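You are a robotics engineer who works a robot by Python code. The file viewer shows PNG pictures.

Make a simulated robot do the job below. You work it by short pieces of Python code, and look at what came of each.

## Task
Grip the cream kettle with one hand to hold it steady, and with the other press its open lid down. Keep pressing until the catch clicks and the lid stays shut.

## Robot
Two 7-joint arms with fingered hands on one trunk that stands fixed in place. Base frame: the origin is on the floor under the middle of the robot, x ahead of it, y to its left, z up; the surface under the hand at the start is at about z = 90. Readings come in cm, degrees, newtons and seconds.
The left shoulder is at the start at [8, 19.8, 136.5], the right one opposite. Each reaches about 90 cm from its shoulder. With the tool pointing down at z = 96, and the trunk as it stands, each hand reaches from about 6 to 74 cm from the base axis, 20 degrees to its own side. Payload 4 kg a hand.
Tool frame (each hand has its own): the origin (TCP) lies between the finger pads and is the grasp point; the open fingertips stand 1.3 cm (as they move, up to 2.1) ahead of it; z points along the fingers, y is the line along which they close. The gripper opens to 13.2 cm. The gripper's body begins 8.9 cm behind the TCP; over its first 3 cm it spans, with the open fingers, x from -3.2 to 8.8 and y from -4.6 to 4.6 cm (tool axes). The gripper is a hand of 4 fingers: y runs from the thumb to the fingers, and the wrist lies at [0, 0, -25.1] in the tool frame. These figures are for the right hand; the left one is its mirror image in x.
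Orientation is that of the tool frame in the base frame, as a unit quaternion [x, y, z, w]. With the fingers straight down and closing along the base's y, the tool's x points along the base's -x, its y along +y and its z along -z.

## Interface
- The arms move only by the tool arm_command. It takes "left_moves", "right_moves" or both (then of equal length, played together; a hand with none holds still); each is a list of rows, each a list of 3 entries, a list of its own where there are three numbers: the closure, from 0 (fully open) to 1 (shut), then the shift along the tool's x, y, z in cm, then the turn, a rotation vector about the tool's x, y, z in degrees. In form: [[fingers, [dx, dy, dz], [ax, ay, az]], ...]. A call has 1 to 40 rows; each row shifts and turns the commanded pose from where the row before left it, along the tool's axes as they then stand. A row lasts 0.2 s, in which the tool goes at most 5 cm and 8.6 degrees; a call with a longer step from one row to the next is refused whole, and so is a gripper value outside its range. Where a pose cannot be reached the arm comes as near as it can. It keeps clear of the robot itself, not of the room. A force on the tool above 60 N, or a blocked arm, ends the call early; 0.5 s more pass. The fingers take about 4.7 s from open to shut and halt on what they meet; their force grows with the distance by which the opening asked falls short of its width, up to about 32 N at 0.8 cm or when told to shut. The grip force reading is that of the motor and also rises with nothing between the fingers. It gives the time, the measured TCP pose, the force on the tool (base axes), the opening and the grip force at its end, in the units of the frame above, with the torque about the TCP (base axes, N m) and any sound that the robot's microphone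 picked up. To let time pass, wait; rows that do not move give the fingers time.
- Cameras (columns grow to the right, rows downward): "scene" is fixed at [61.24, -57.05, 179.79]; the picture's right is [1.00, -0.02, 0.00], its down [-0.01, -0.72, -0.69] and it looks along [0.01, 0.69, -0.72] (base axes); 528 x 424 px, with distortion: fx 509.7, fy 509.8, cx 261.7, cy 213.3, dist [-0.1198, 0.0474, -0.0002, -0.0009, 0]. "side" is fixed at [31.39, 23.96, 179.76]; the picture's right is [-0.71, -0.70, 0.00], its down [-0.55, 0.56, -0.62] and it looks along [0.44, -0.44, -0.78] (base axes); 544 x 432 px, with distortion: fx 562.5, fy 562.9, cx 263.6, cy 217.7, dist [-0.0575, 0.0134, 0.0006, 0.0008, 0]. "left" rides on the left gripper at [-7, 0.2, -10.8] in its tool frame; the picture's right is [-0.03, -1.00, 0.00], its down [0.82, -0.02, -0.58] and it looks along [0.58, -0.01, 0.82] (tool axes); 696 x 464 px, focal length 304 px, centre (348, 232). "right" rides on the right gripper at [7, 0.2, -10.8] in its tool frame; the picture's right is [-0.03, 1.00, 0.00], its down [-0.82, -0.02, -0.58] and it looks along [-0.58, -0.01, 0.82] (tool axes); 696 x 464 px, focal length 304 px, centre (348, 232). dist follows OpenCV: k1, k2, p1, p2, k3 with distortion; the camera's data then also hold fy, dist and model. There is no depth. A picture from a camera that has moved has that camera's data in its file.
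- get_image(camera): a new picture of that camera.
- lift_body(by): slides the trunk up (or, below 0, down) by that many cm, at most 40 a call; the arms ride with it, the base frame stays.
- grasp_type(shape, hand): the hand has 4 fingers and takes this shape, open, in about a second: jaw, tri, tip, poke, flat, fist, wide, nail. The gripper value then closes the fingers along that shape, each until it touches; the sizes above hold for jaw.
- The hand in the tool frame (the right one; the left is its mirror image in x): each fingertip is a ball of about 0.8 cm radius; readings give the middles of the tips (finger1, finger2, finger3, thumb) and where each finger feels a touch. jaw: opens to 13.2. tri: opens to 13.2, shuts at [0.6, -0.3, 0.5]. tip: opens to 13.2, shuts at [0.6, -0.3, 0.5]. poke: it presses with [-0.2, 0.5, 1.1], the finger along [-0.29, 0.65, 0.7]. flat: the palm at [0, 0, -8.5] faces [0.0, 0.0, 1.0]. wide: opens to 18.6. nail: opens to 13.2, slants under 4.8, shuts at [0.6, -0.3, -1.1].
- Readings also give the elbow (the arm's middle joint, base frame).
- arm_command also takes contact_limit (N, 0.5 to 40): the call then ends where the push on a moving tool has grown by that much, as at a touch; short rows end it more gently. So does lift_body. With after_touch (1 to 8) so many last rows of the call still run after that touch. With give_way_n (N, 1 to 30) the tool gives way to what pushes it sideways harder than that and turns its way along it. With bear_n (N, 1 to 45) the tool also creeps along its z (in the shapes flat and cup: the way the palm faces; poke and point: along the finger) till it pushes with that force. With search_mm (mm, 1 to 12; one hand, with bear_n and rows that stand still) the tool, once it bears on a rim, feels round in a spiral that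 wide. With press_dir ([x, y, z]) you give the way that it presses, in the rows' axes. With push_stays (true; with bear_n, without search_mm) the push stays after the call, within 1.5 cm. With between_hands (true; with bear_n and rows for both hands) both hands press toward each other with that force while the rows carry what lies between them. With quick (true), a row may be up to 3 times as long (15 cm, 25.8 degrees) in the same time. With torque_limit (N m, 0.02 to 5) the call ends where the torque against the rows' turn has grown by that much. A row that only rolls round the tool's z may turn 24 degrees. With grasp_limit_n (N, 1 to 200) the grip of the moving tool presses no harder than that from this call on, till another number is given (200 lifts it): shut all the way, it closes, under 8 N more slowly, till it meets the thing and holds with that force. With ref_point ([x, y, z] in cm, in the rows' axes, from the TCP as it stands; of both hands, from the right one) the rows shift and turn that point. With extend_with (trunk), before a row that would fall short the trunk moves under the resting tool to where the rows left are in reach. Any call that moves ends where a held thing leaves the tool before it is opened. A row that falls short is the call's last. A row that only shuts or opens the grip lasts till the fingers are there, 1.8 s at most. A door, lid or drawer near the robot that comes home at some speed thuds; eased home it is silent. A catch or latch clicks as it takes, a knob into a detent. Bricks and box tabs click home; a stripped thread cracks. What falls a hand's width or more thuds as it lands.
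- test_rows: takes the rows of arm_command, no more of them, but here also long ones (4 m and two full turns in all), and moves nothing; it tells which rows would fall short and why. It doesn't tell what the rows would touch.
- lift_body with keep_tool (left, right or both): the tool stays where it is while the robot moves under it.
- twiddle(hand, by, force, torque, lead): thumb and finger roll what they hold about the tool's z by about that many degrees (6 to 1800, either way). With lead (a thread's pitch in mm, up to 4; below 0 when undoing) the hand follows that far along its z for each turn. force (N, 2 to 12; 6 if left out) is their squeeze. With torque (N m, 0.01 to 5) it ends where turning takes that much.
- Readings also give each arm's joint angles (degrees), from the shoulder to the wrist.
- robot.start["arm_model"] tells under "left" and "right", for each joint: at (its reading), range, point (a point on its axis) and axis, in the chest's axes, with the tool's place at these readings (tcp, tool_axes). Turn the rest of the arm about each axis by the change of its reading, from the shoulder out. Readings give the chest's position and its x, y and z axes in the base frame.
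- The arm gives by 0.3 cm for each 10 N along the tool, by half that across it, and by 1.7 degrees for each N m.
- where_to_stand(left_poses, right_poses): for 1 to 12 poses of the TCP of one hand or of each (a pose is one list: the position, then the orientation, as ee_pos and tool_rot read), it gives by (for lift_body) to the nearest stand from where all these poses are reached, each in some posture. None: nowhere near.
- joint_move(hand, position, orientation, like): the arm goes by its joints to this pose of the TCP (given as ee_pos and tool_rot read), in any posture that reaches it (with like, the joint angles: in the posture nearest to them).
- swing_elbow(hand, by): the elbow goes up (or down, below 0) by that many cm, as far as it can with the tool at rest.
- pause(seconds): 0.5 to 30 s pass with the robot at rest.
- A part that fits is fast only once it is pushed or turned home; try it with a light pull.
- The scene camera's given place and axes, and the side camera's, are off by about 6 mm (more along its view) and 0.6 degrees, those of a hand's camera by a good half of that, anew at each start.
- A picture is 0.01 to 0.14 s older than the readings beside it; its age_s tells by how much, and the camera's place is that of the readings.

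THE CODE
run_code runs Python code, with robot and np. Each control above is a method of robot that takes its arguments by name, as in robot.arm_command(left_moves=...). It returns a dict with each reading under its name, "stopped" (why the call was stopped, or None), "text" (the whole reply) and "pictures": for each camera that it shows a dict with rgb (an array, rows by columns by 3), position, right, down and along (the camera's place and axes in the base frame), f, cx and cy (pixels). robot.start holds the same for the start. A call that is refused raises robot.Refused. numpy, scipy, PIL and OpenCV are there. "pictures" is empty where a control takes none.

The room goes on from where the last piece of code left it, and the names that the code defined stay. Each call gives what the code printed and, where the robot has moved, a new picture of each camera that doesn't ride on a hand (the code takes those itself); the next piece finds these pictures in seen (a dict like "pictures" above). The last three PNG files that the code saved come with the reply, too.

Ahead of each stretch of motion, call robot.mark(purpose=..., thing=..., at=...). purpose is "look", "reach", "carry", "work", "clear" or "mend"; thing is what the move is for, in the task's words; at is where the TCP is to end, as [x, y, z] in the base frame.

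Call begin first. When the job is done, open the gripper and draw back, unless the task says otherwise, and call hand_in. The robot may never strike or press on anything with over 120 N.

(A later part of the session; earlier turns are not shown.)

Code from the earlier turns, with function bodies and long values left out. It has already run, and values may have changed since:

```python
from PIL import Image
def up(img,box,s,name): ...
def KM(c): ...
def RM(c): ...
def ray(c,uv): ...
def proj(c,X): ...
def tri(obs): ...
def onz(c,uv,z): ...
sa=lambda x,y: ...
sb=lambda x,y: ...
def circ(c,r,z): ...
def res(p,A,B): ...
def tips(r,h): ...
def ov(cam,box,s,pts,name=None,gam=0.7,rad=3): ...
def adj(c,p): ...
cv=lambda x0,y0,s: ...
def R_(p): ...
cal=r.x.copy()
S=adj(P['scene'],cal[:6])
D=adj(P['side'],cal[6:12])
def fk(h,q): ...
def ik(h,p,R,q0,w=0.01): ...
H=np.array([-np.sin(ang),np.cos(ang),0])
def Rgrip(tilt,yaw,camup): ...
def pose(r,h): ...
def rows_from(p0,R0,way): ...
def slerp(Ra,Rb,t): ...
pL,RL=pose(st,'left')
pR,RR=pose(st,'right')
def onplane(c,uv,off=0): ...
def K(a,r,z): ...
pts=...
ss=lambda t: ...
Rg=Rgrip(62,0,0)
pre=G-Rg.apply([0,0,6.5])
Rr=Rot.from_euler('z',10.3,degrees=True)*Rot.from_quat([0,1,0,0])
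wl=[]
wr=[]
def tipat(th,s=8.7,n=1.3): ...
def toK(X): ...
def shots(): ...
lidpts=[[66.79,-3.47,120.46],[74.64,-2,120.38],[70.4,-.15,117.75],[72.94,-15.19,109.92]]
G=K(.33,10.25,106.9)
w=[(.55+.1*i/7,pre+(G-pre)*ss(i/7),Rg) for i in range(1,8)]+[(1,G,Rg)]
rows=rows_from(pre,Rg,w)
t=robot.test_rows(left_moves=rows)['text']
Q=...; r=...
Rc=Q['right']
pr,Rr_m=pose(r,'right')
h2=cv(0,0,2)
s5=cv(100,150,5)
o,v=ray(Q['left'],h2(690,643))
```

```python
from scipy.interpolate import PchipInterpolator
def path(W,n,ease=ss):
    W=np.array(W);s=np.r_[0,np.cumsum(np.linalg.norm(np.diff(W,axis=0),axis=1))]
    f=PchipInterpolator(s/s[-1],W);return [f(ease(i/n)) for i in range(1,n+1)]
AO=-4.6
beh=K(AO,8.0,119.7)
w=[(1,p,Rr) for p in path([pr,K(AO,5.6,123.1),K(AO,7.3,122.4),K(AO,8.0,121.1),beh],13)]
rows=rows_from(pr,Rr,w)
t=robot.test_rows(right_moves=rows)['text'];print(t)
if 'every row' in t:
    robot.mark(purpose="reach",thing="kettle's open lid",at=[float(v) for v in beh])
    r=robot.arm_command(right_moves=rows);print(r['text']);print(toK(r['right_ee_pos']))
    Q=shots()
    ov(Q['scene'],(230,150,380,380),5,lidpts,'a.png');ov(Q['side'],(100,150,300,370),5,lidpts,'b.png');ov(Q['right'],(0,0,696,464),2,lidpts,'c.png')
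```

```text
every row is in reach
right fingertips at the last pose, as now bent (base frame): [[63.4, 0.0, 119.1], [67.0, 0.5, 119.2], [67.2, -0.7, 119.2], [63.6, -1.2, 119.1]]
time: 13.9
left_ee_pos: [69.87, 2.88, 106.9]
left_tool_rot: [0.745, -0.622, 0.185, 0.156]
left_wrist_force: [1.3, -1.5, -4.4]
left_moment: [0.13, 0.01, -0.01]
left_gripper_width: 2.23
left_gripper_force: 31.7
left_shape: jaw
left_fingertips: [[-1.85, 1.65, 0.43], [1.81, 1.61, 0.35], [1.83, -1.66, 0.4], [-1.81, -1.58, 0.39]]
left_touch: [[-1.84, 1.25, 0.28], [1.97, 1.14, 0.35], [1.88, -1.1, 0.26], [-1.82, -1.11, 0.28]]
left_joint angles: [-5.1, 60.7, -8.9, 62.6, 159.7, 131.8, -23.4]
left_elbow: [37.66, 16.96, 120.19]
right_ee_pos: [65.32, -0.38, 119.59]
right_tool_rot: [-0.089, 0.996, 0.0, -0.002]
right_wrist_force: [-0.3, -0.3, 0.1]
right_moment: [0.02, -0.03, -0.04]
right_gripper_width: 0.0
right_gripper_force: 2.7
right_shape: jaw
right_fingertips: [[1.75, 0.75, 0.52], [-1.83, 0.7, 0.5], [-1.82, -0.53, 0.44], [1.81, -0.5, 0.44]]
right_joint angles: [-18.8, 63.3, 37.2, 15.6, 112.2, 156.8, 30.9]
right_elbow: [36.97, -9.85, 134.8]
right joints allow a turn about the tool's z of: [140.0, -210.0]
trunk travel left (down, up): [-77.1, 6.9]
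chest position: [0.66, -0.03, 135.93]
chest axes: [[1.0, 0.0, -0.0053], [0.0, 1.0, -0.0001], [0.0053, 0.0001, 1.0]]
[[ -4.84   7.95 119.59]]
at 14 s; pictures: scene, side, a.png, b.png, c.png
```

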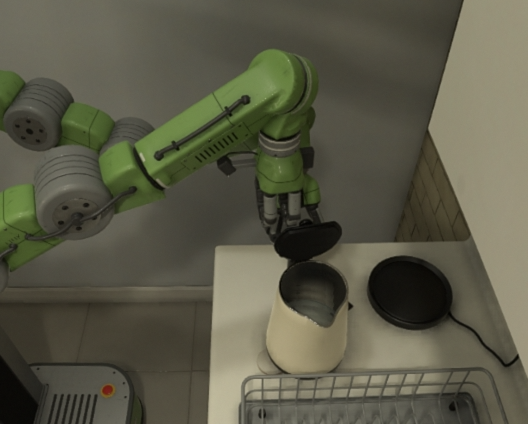

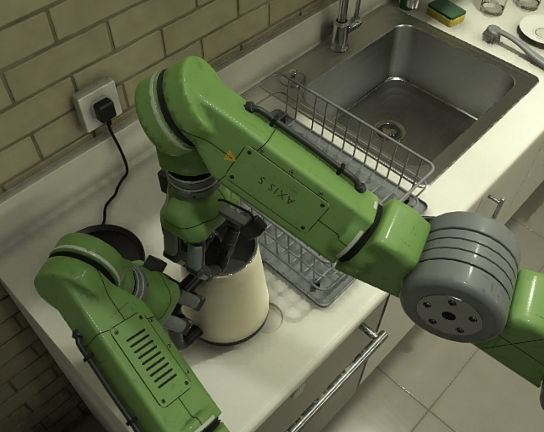

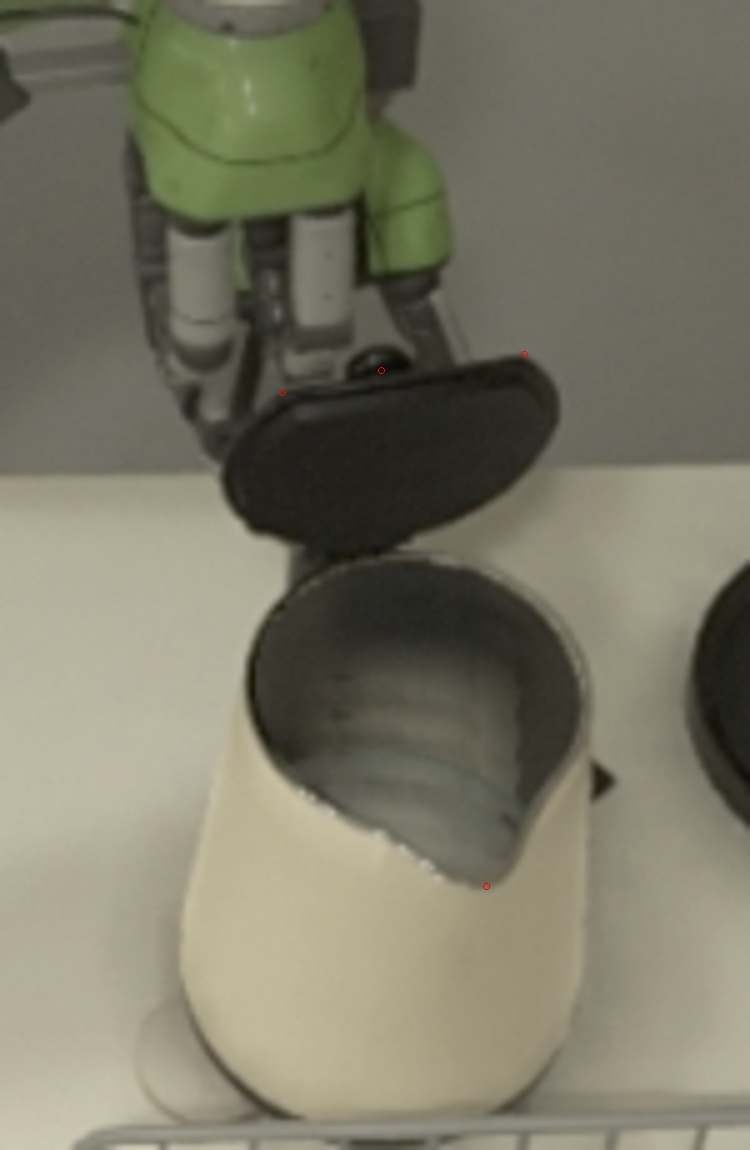

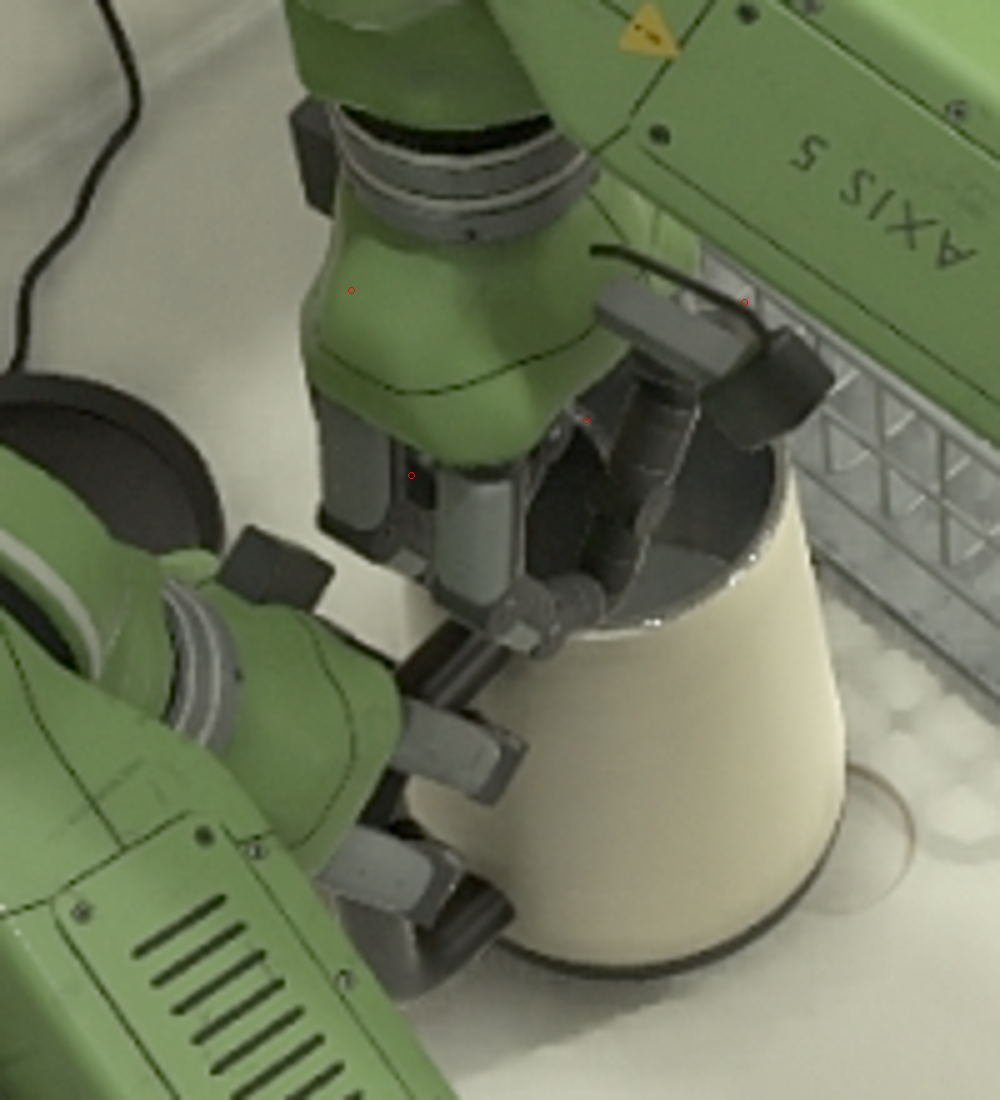

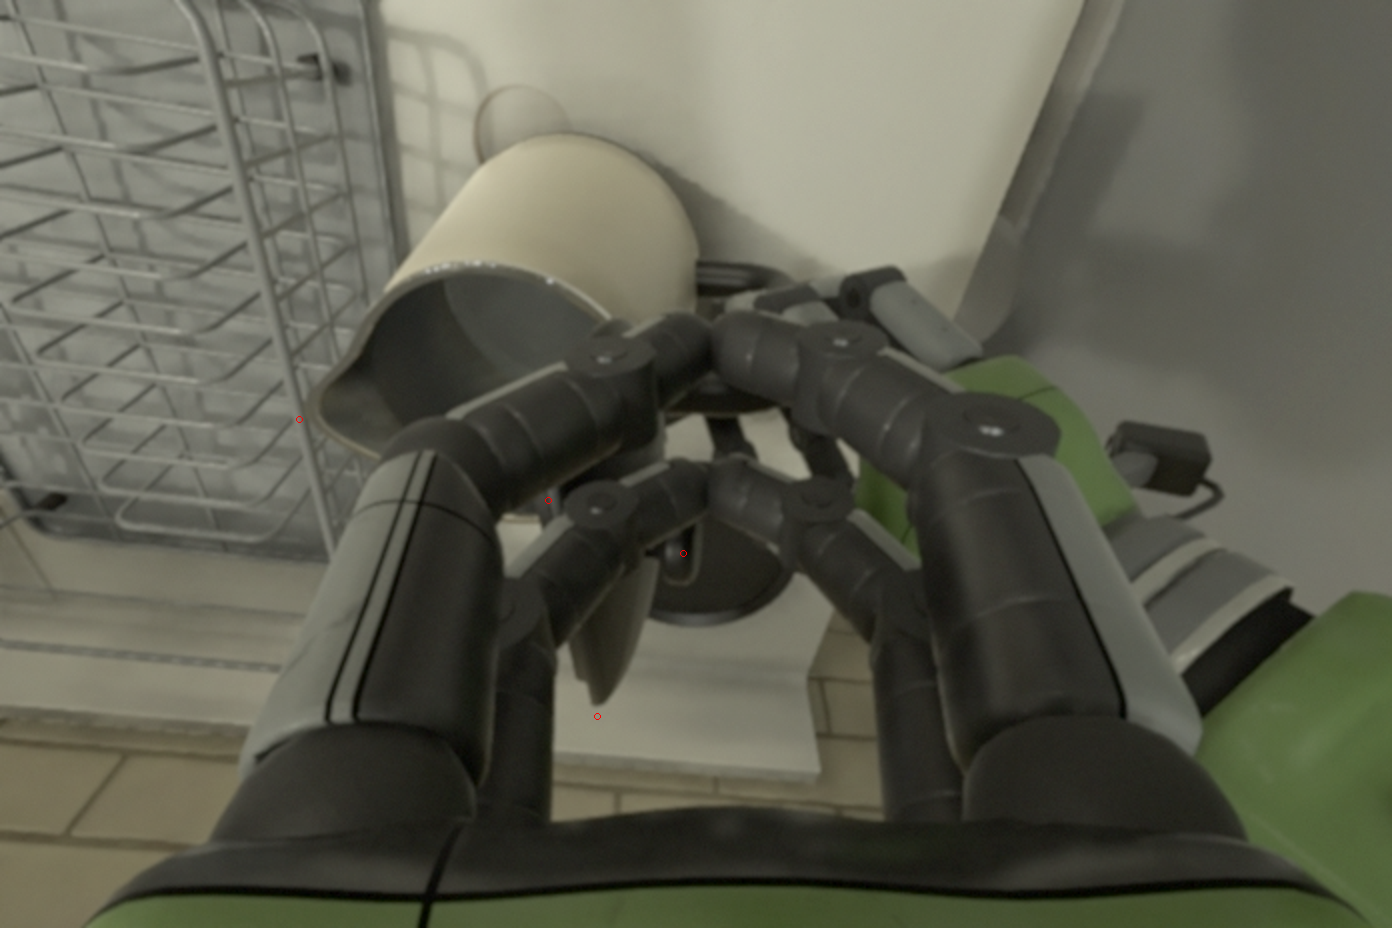

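```python
pr,_=pose(r,'right');a0,r0,z0=toK(pr)[0]
hr,hz=6.1,110.3
rad0=np.hypot(r0-hr,z0-.5-hz);ph0=np.degrees(np.arctan2(z0-.5-hz,hr-r0))
W=[]
for u in np.linspace(0,1,15):
    ph=np.radians(ph0+(24-ph0)*u);rad=rad0+(8.2-rad0)*min(1,u*2)
    W.append(K(a0+(-4.5-a0)*min(1,u*2),hr-rad*np.cos(ph),hz+rad*np.sin(ph)+.5))
print(toK(W))
end=K(-4.5,-1.9,110.6)
robot.mark(purpose="work",thing="kettle's open lid",at=[float(v) for v in K(-4.5,-1.9,111.6)])
r=robot.arm_command(right_moves=rows_from(pr,Rr,[(1,p,Rr) for p in path(W,13)]));print(r['text']);print(toK(r['right_ee_pos']))
Q=shots()
ov(Q['scene'],(230,150,380,380),5,[],'a.png');ov(Q['left'],(0,0,696,464),2,[],'b.png');ov(Q['right'],(0,0,696,464),2,[],'c.png')
```

```text
[[ -4.84   7.95 119.59]
 [ -4.79   7.08 119.62]
 [ -4.74   6.22 119.56]
 [ -4.69   5.38 119.42]
 [ -4.64   4.57 119.2 ]
 [ -4.6    3.79 118.9 ]
 [ -4.55   3.06 118.53]
 [ -4.5    2.37 118.1 ]
 [ -4.5    1.68 117.71]
 [ -4.5    1.03 117.25]
 [ -4.5    0.43 116.72]
 [ -4.5   -0.12 116.15]
 [ -4.5   -0.61 115.52]
 [ -4.5   -1.03 114.85]
 [ -4.5   -1.39 114.14]]
time: 16.8
left_ee_pos: [69.88, 2.88, 106.9]
left_tool_rot: [0.745, -0.622, 0.185, 0.156]
left_wrist_force: [0.1, -1.1, -4.4]
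left_moment: [0.09, 0.05, -0.01]
left_gripper_width: 2.23
left_gripper_force: 32.2
left_shape: jaw
left_fingertips: [[-1.85, 1.65, 0.43], [1.81, 1.61, 0.35], [1.78, -1.56, 0.32], [-1.81, -1.58, 0.39]]
left_touch: [[-1.73, 1.14, 0.27], [1.91, 1.15, 0.26], [1.94, -1.07, 0.16], [-1.83, -1.1, 0.31]]
left_joint angles: [-5.1, 60.5, -9.0, 62.5, 160.0, 131.2, -23.2]
left_elbow: [37.93, 17.22, 120.25]
right_ee_pos: [67.42, -9.54, 114.09]
right_tool_rot: [-0.089, 0.996, 0.0, -0.003]
right_wrist_force: [-0.1, -0.2, 0.0]
right_moment: [-0.03, -0.04, -0.04]
right_gripper_width: 0.0
right_gripper_force: 2.9
right_shape: jaw
right_fingertips: [[1.75, 0.75, 0.52], [-1.83, 0.7, 0.5], [-1.77, -0.7, 0.47], [1.81, -0.5, 0.44]]
right_joint angles: [-9.9, 54.0, 39.5, 19.4, 119.3, 148.5, 29.1]
right_elbow: [37.42, -14.25, 130.74]
right joints allow a turn about the tool's z of: [150.0, -210.0]
trunk travel left (down, up): [-77.1, 6.9]
chest position: [0.83, 0.07, 136.22]
chest axes: [[1.0, 0.0, -0.0054], [0.0, 1.0, 0.0001], [0.0054, -0.0001, 1.0]]
heard: click
[[ -4.41  -1.44 114.09]]
at 17 s; pictures: scene, side, a.png, b.png, c.png
```

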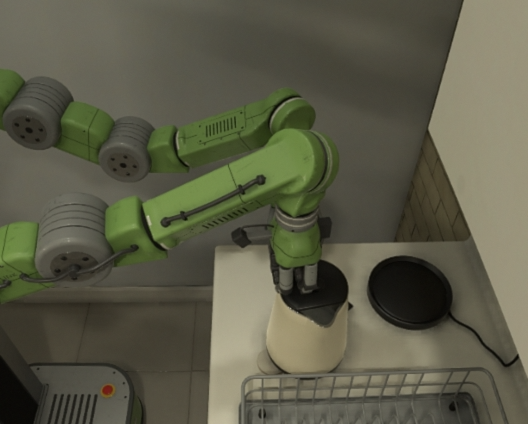

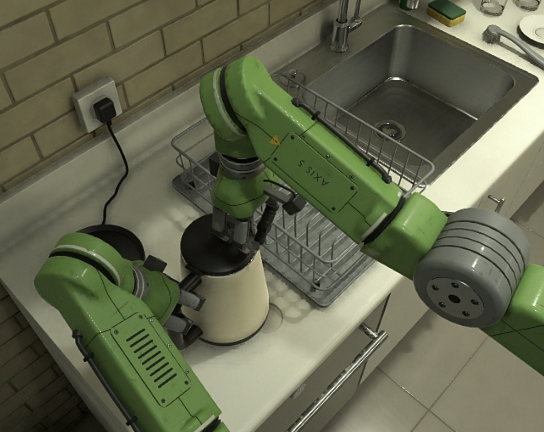

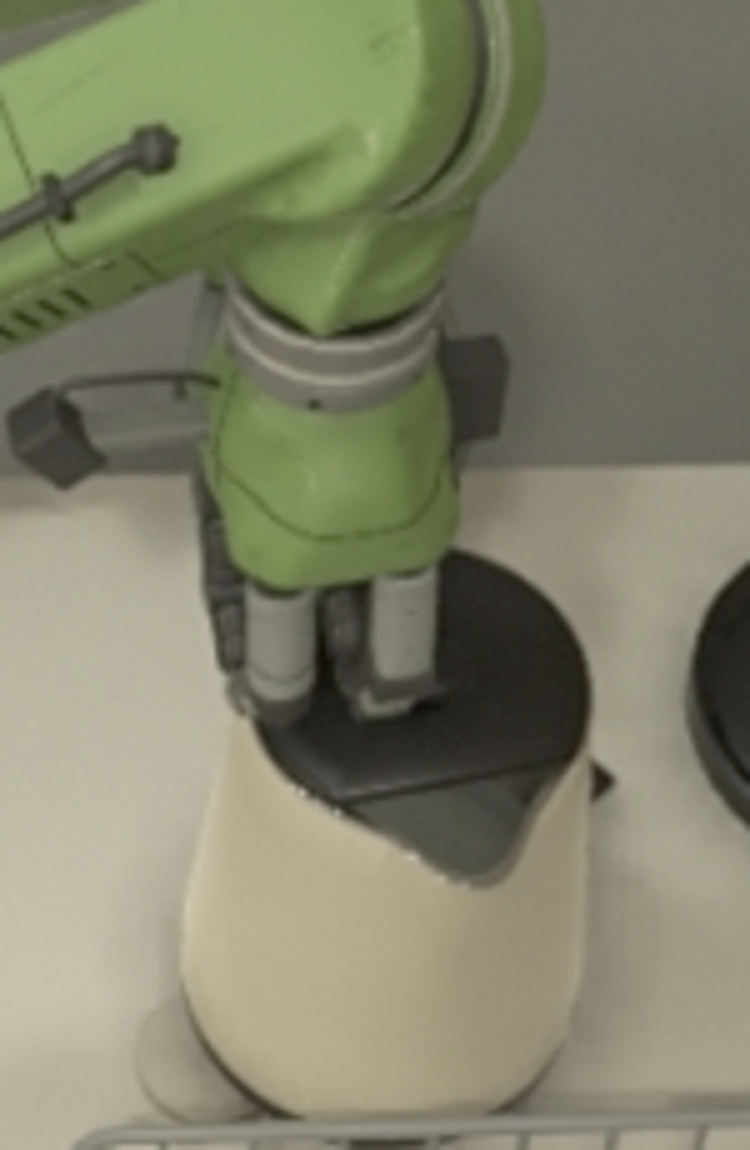

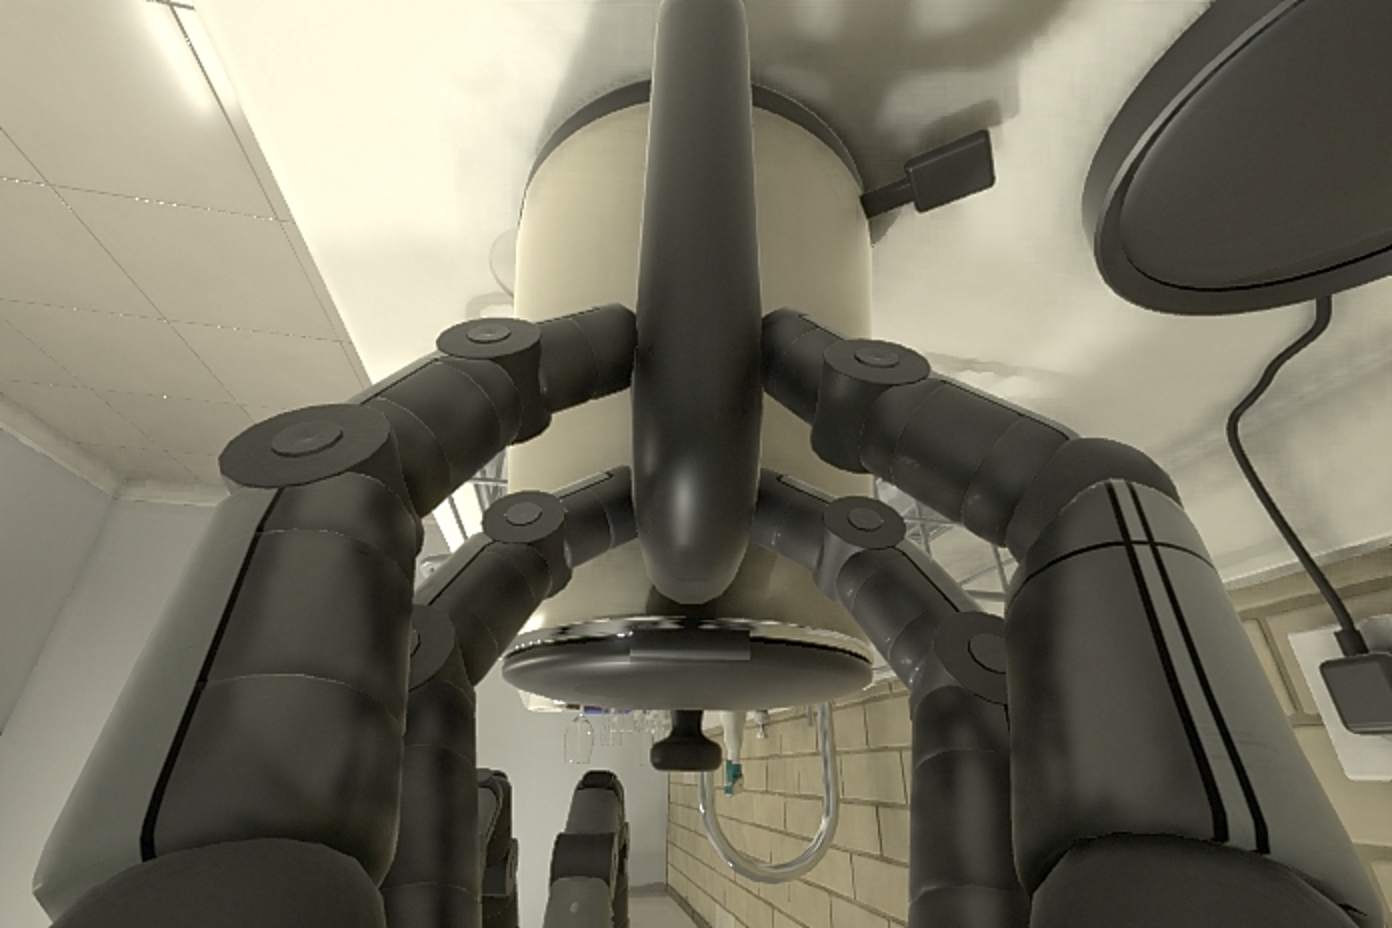

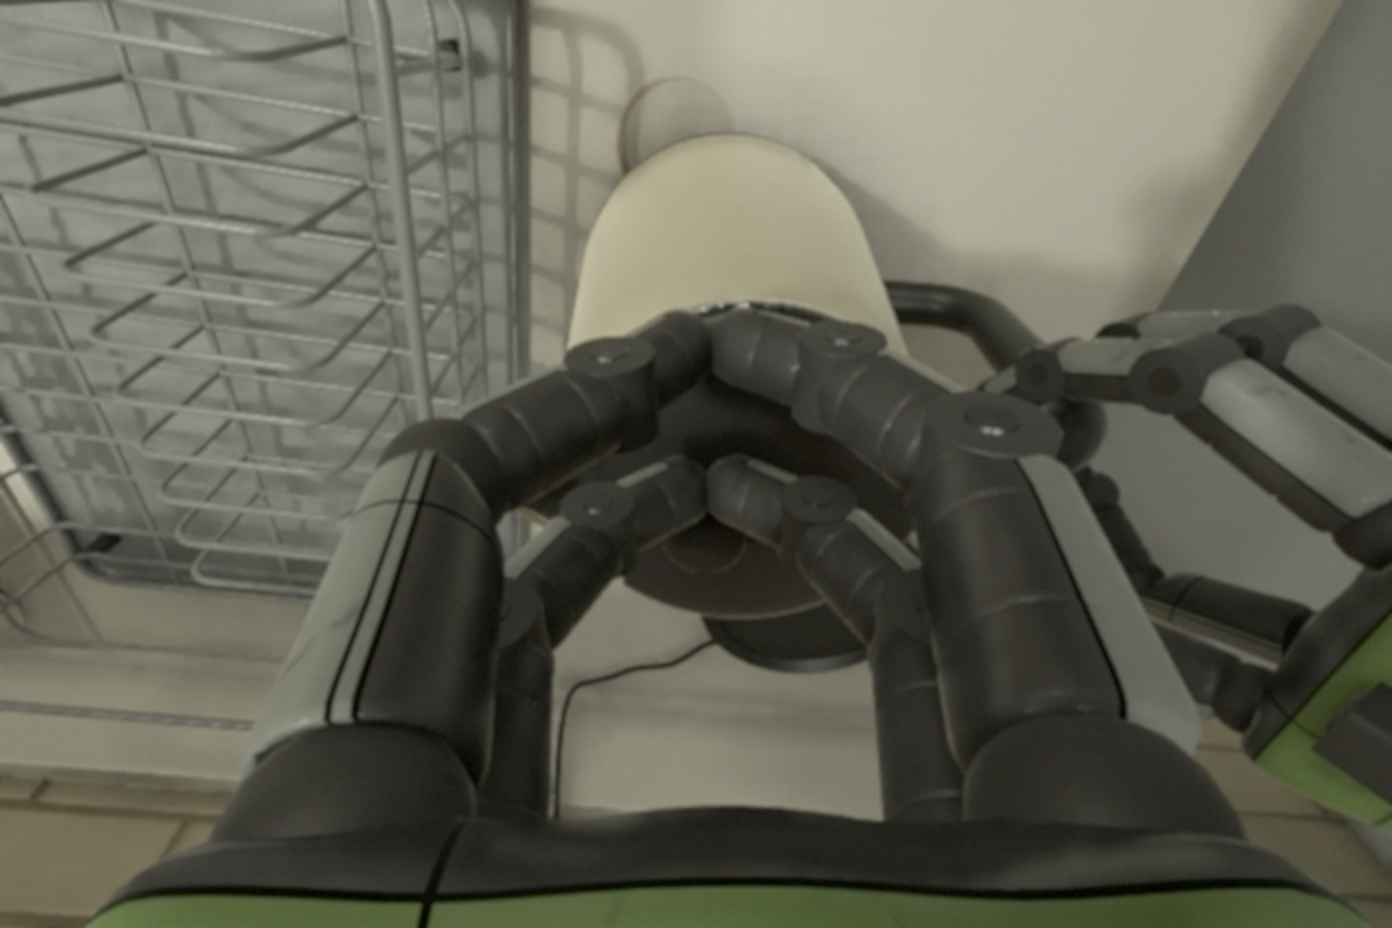

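```python
Q0=Q
pr,_=pose(r,'right')
r=robot.arm_command(right_moves=rows_from(pr,Rr,[(1,p,Rr) for p in path([pr,K(-4.45,-1.8,112.4),K(-4.45,-1.85,110.9)],13,ease=lambda t:1-(1-t)**1.4)]),contact_limit=10)
print(r['text']);print(toK(r['right_ee_pos']))
Q=shots()
a=ov(Q0['left'],(230,280,470,430),5,[]);b=ov(Q['left'],(230,280,470,430),5,[])
Image.fromarray(np.vstack([np.array(a),np.array(b)])).save('a.png')
a=ov(Q0['scene'],(260,240,370,350),7,[]);b=ov(Q['scene'],(260,240,370,350),7,[])
Image.fromarray(np.hstack([np.array(a),np.array(b)])).save('b.png')
```

```text
time: 19.8
left_ee_pos: [69.85, 2.92, 106.86]
left_tool_rot: [0.745, -0.621, 0.186, 0.155]
left_wrist_force: [-1.3, 0.9, 1.0]
left_moment: [0.03, 0.02, 0.02]
left_gripper_width: 2.23
left_gripper_force: 31.2
left_shape: jaw
left_fingertips: [[-1.85, 1.65, 0.43], [1.81, 1.61, 0.35], [1.78, -1.56, 0.46], [-1.81, -1.58, 0.39]]
left_touch: [[-1.79, 1.22, 0.24], [1.9, 1.24, 0.38], [1.96, -1.11, 0.17], [-1.83, -1.12, 0.35]]
left_joint angles: [-5.2, 60.6, -9.1, 62.2, 160.1, 130.8, -23.0]
left_elbow: [37.91, 17.08, 120.54]
right_ee_pos: [67.35, -9.83, 111.85]
right_tool_rot: [-0.089, 0.996, 0.002, 0.004]
right_wrist_force: [0.0, 0.5, 0.8]
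right_moment: [0.0, -0.04, 0.01]
right_gripper_width: 0.0
right_gripper_force: 2.7
right_shape: jaw
right_fingertips: [[1.75, 0.75, 0.52], [-1.85, 0.6, 0.41], [-1.77, -0.7, 0.47], [1.81, -0.5, 0.44]]
right_joint angles: [-9.4, 50.5, 38.4, 23.7, 121.4, 146.4, 30.3]
right_elbow: [37.29, -15.07, 129.04]
right joints allow a turn about the tool's z of: [150.0, -210.0]
trunk travel left (down, up): [-77.2, 6.8]
chest position: [0.69, 0.03, 136.23]
chest axes: [[1.0, 0.0002, -0.0043], [-0.0002, 1.0, -0.0003], [0.0043, 0.0003, 1.0]]
stopped in row 12 (right hand): the force on the tool changed by as much as was asked; the commanded pose now lies on the row's line, as far along as the tool got
[[ -4.53  -1.71 111.85]]
at 20 s; pictures: scene, side, a.png, b.png
```

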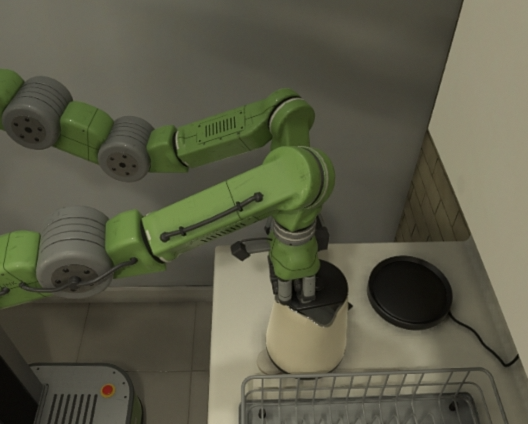

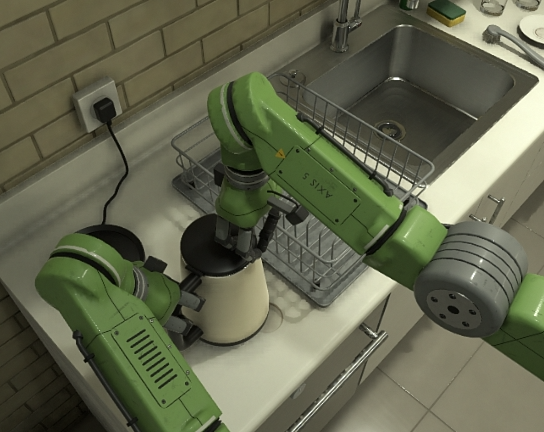

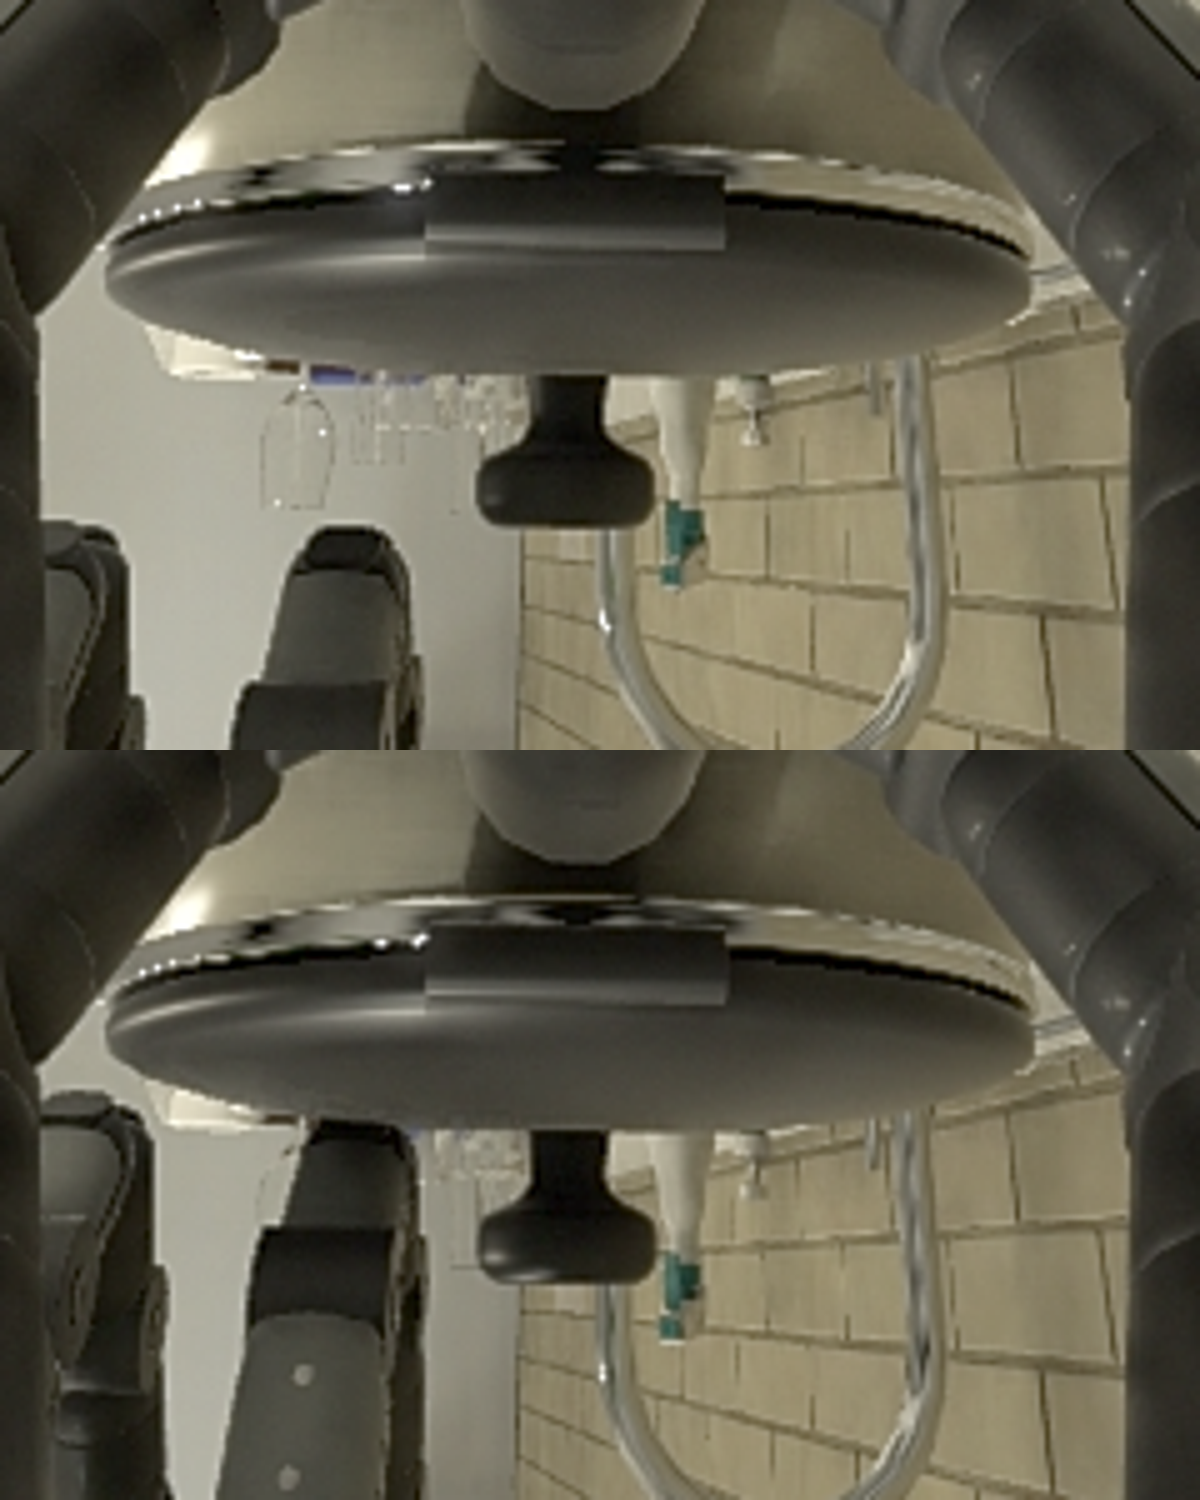

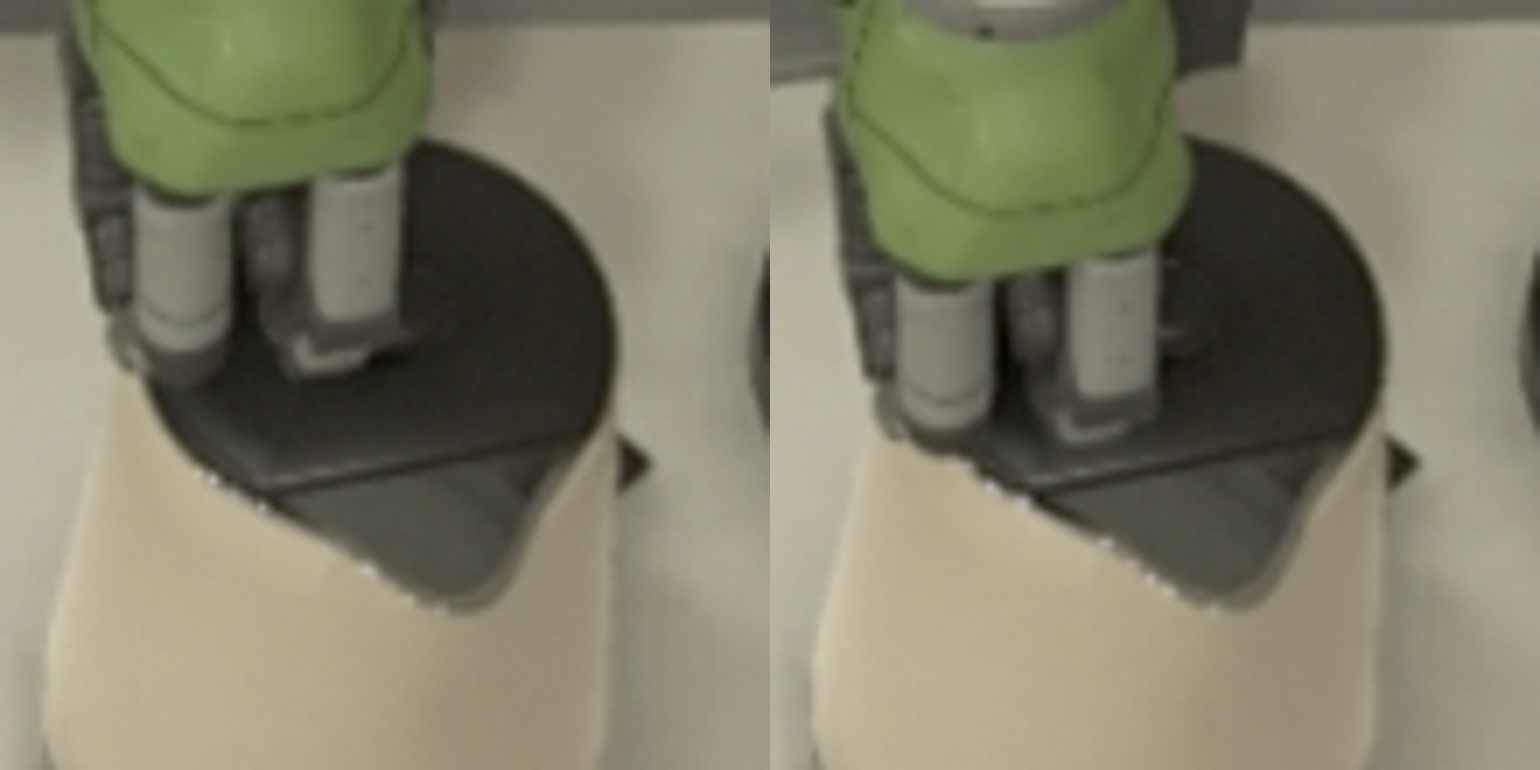

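```python
E=[K(a,hr-10.2*np.cos(np.radians(t)),hz+10.2*np.sin(np.radians(t))) for t in (0,5,10) for a in (-3.94,0,4.04)]
ov(Q['scene'],(270,250,360,340),11,E,'a.png',gam=.5)
ov(Q['side'],(170,190,280,300),9,E,'b.png',gam=.5)
ov(Q['right'],(180,100,520,360),4,[],'c.png',gam=.6)
```

```text
at 20 s; pictures: a.png, b.png, c.png
```

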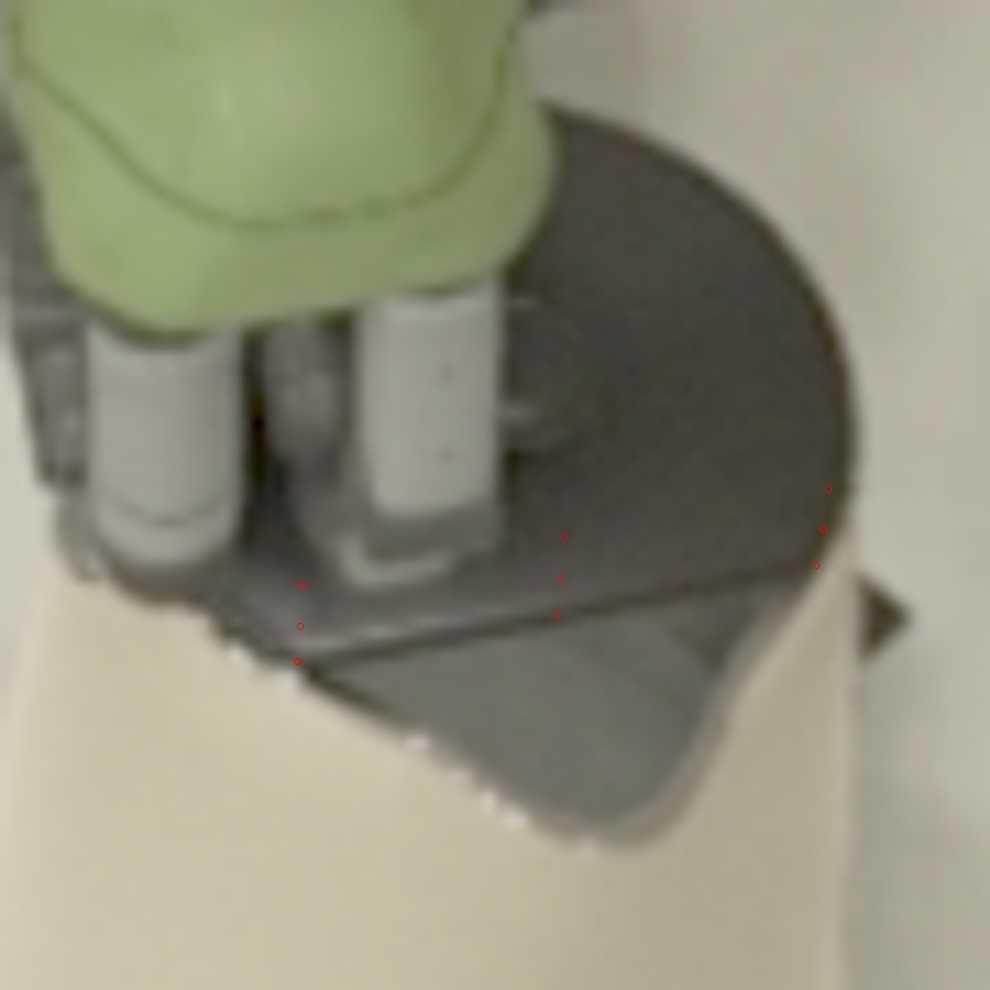

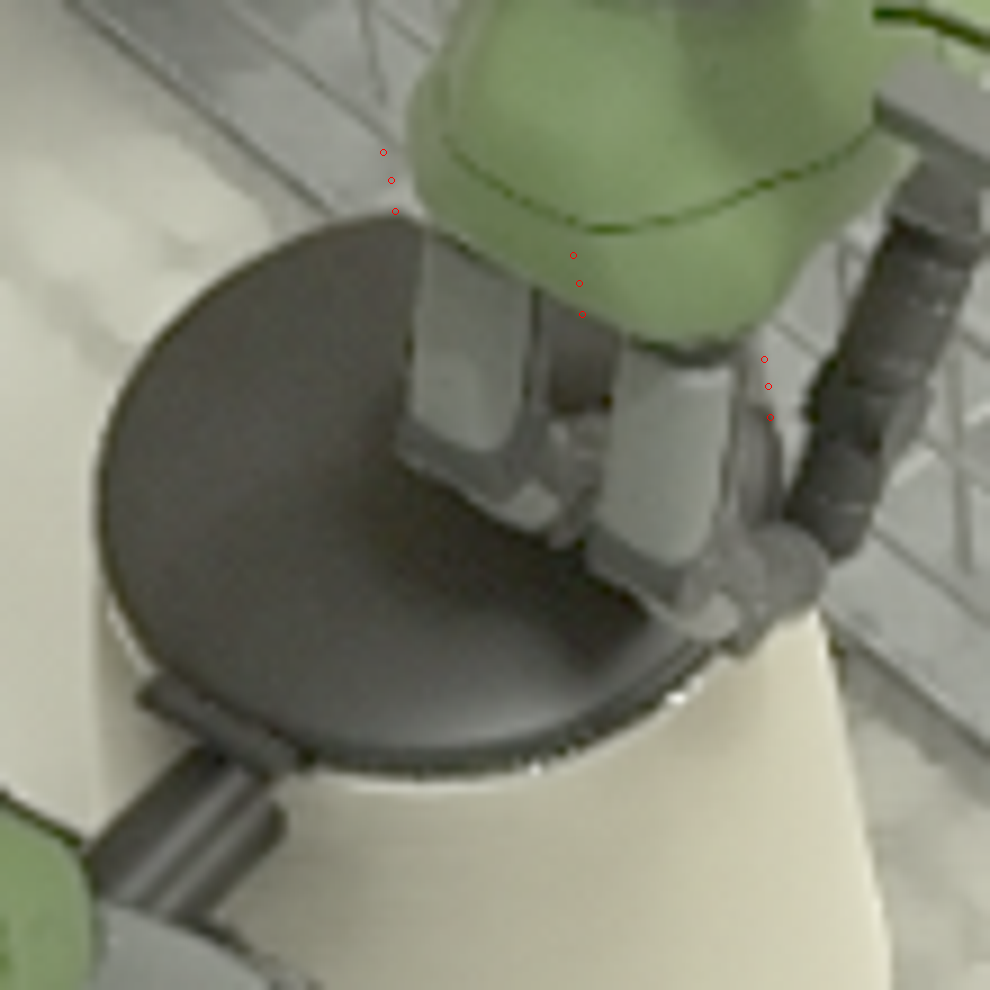

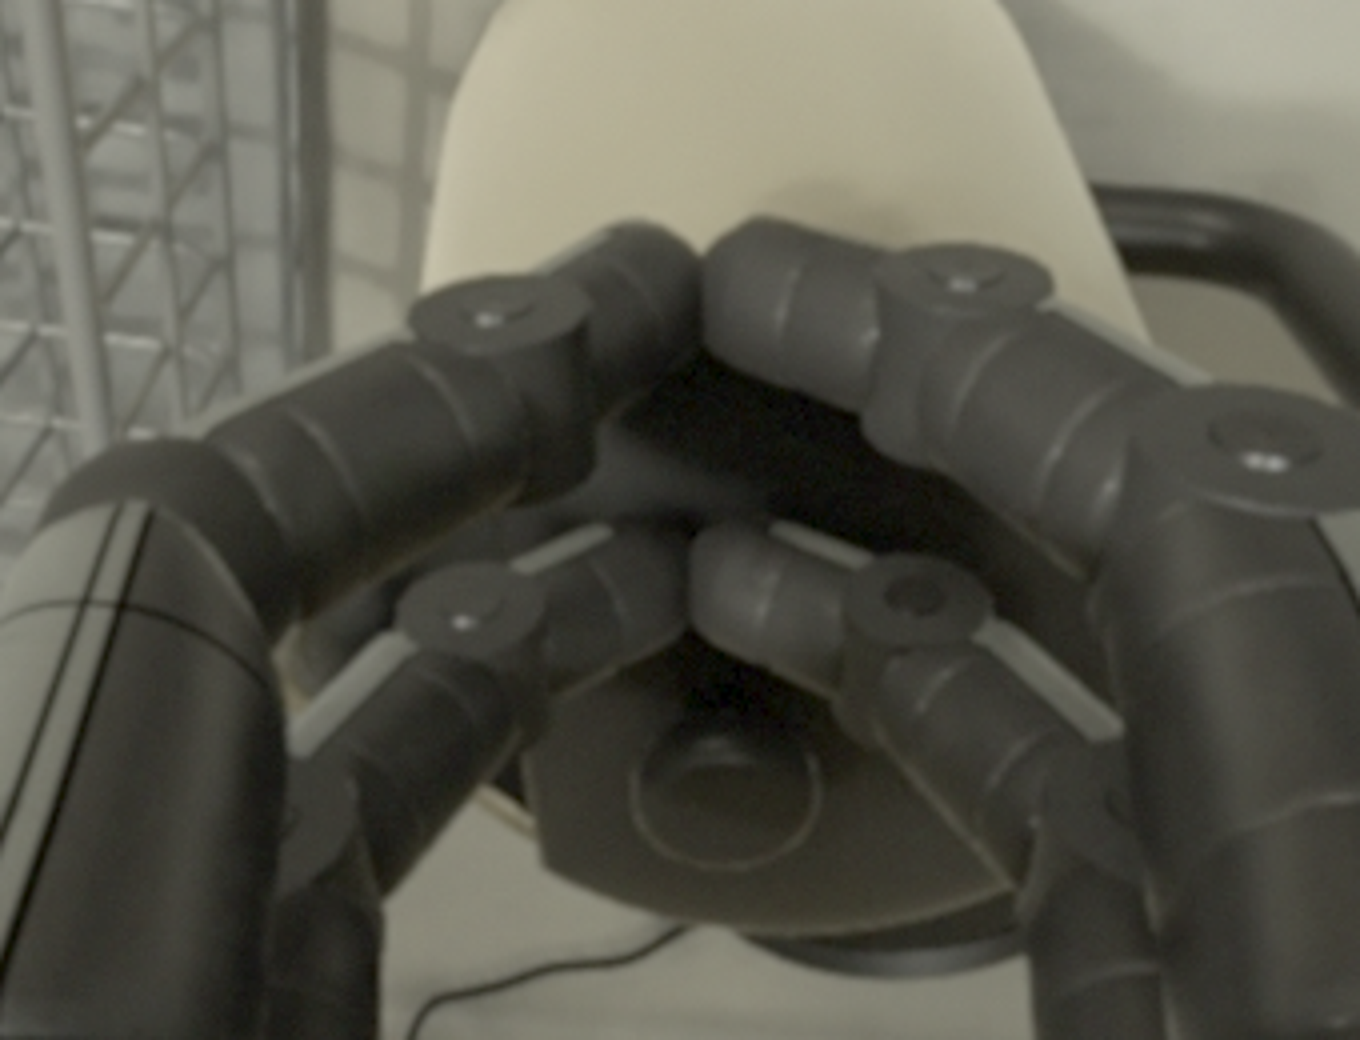

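```python
pr,Rr_m=pose(r,'right');pl,Rl_m=pose(r,'left')
N=22
endR=np.array([62.,-22.,122.]);endL=pl-Rl_m.apply([0,0,10])+H*5
pathR=path([pr,pr+[-.3,-.2,3.2],pr+[-2,-4,7.3],endR],N)
pathL=[pl]*7+path([pl,pl-Rl_m.apply([0,0,4])+H*.5,endL],N-7)
wr=[(max(0,1-max(0,i-2)/18),p,Rr_m) for i,p in enumerate(pathR)]
wl=[(1 if i<2 else max(0,.78-(i-2)*.045),p,Rl_m) for i,p in enumerate(pathL)]
a,b=rows_from(pl,Rl_m,wl),rows_from(pr,Rr_m,wr)
t=robot.test_rows(left_moves=a,right_moves=b)['text'];print(t)
if 'every row' in t:
    robot.mark(purpose="clear",thing="cream kettle",at=[float(v) for v in endR])
    r=robot.arm_command(left_moves=a,right_moves=b);print(r['text'])
    Q=shots()
    Image.fromarray(np.hstack([np.array(ov(c,(240,200,380,390),5,[])) for c in (S,Q['scene'])])).save('a.png')
    Image.fromarray(np.hstack([np.array(ov(c,(130,190,300,370),4,[])) for c in (D,Q['side'])])).save('b.png')
    ov(Q['left'],(0,0,696,464),2,[],'c.png')
```

```text
right hand would fall short: row 18, 21 (row 18: joint 4, 6 at its end (1 is at the shoulder); short by 0.7 cm and 0.0 degrees; the last pose is in reach with the trunk moved by 5.0 cm; with extend_with the robot looks for a place from which the rows are in reach)
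left fingertips at the last pose, as now bent (base frame): [[66.2, 13.4, 114.3], [66.8, 10.3, 116.0], [70.0, 10.9, 116.0], [69.4, 14.0, 114.3]]
right fingertips at the last pose, as now bent (base frame): [[60.2, -21.6, 121.5], [63.7, -21.2, 121.6], [64.0, -22.5, 121.6], [60.4, -22.9, 121.5]]
at 20 s; pictures: scene, side
```

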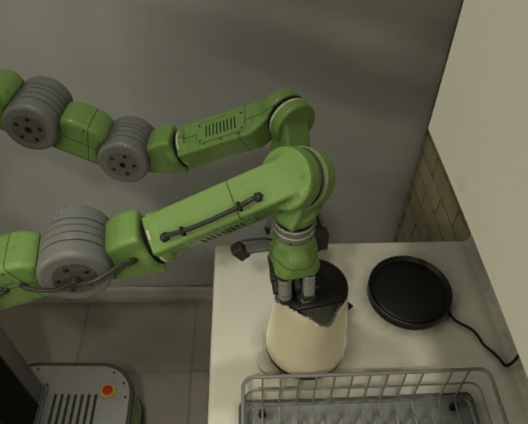

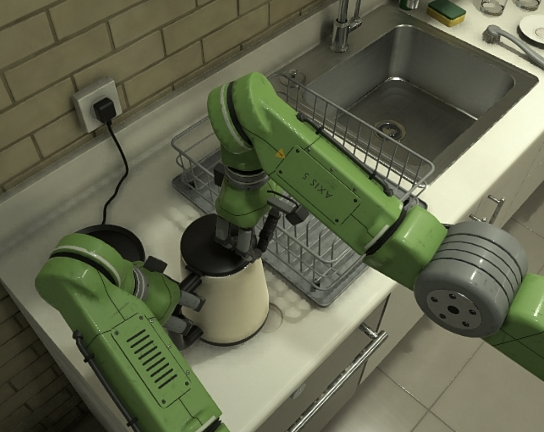

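```python
endR=np.array([66.5,-29.,121.])
pathR=path([pr,pr+[-.2,-.3,3.2],pr+[-.5,-5,7.3],endR],N)
wr=[(max(0,1-max(0,i-2)/18),p,Rr_m) for i,p in enumerate(pathR)]
b=rows_from(pr,Rr_m,wr)
t=robot.test_rows(left_moves=a,right_moves=b)['text'];print(t)
if 'every row' in t:
    robot.mark(purpose="clear",thing="cream kettle",at=[float(v) for v in endR])
    r=robot.arm_command(left_moves=a,right_moves=b);print(r['text'])
    Q=shots()
    Image.fromarray(np.hstack([np.array(ov(c,(240,200,380,390),5,[])) for c in (S,Q['scene'])])).save('a.png')
    Image.fromarray(np.hstack([np.array(ov(c,(130,190,300,370),4,[])) for c in (D,Q['side'])])).save('b.png')
    ov(Q['left'],(0,0,696,464),2,[],'c.png')
```

```text
every row is in reach
left fingertips at the last pose, as now bent (base frame): [[66.2, 13.4, 114.3], [66.8, 10.3, 116.0], [70.0, 10.9, 116.0], [69.4, 14.0, 114.3]]
right fingertips at the last pose, as now bent (base frame): [[64.7, -28.7, 120.5], [68.3, -28.2, 120.6], [68.5, -29.5, 120.6], [64.9, -29.9, 120.5]]
time: 25.3
left_ee_pos: [68.04, 12.2, 115.65]
left_tool_rot: [0.746, -0.62, 0.185, 0.157]
left_wrist_force: [-0.7, -0.8, -0.3]
left_moment: [-0.04, 0.0, 0.0]
left_gripper_width: 13.21
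left_gripper_force: 0.0
left_shape: jaw
left_fingertips: [[-1.81, 7.41, 0.6], [1.79, 7.42, 0.59], [1.82, -7.37, 0.59], [-1.77, -7.42, 0.57]]
left_joint angles: [4.1, 58.6, 3.9, 63.6, 135.8, 166.2, -52.6]
left_elbow: [38.68, 22.4, 122.96]
right_ee_pos: [66.63, -29.13, 121.03]
right_tool_rot: [-0.09, 0.996, 0.0, 0.001]
right_wrist_force: [0.2, 0.1, -0.6]
right_moment: [0.02, 0.0, 0.02]
right_gripper_width: 13.19
right_gripper_force: 0.0
right_shape: jaw
right_fingertips: [[1.81, 7.42, 0.5], [-1.88, 7.37, 0.47], [-1.78, -7.31, 0.5], [1.82, -7.39, 0.41]]
right_joint angles: [9.2, 60.7, 45.9, 9.3, 113.4, 155.7, 3.8]
right_elbow: [37.7, -24.5, 136.34]
left joints allow a turn about the tool's z of: [130.0, -220.0]
right joints allow a turn about the tool's z of: [170.0, -180.0]
trunk travel left (down, up): [-77.2, 6.8]
chest position: [0.62, 0.07, 136.35]
chest axes: [[1.0, 0.0, -0.0041], [0.0, 1.0, 0.0002], [0.0041, -0.0002, 1.0]]
at 25 s; pictures: scene, side, a.png, b.png, c.png
```

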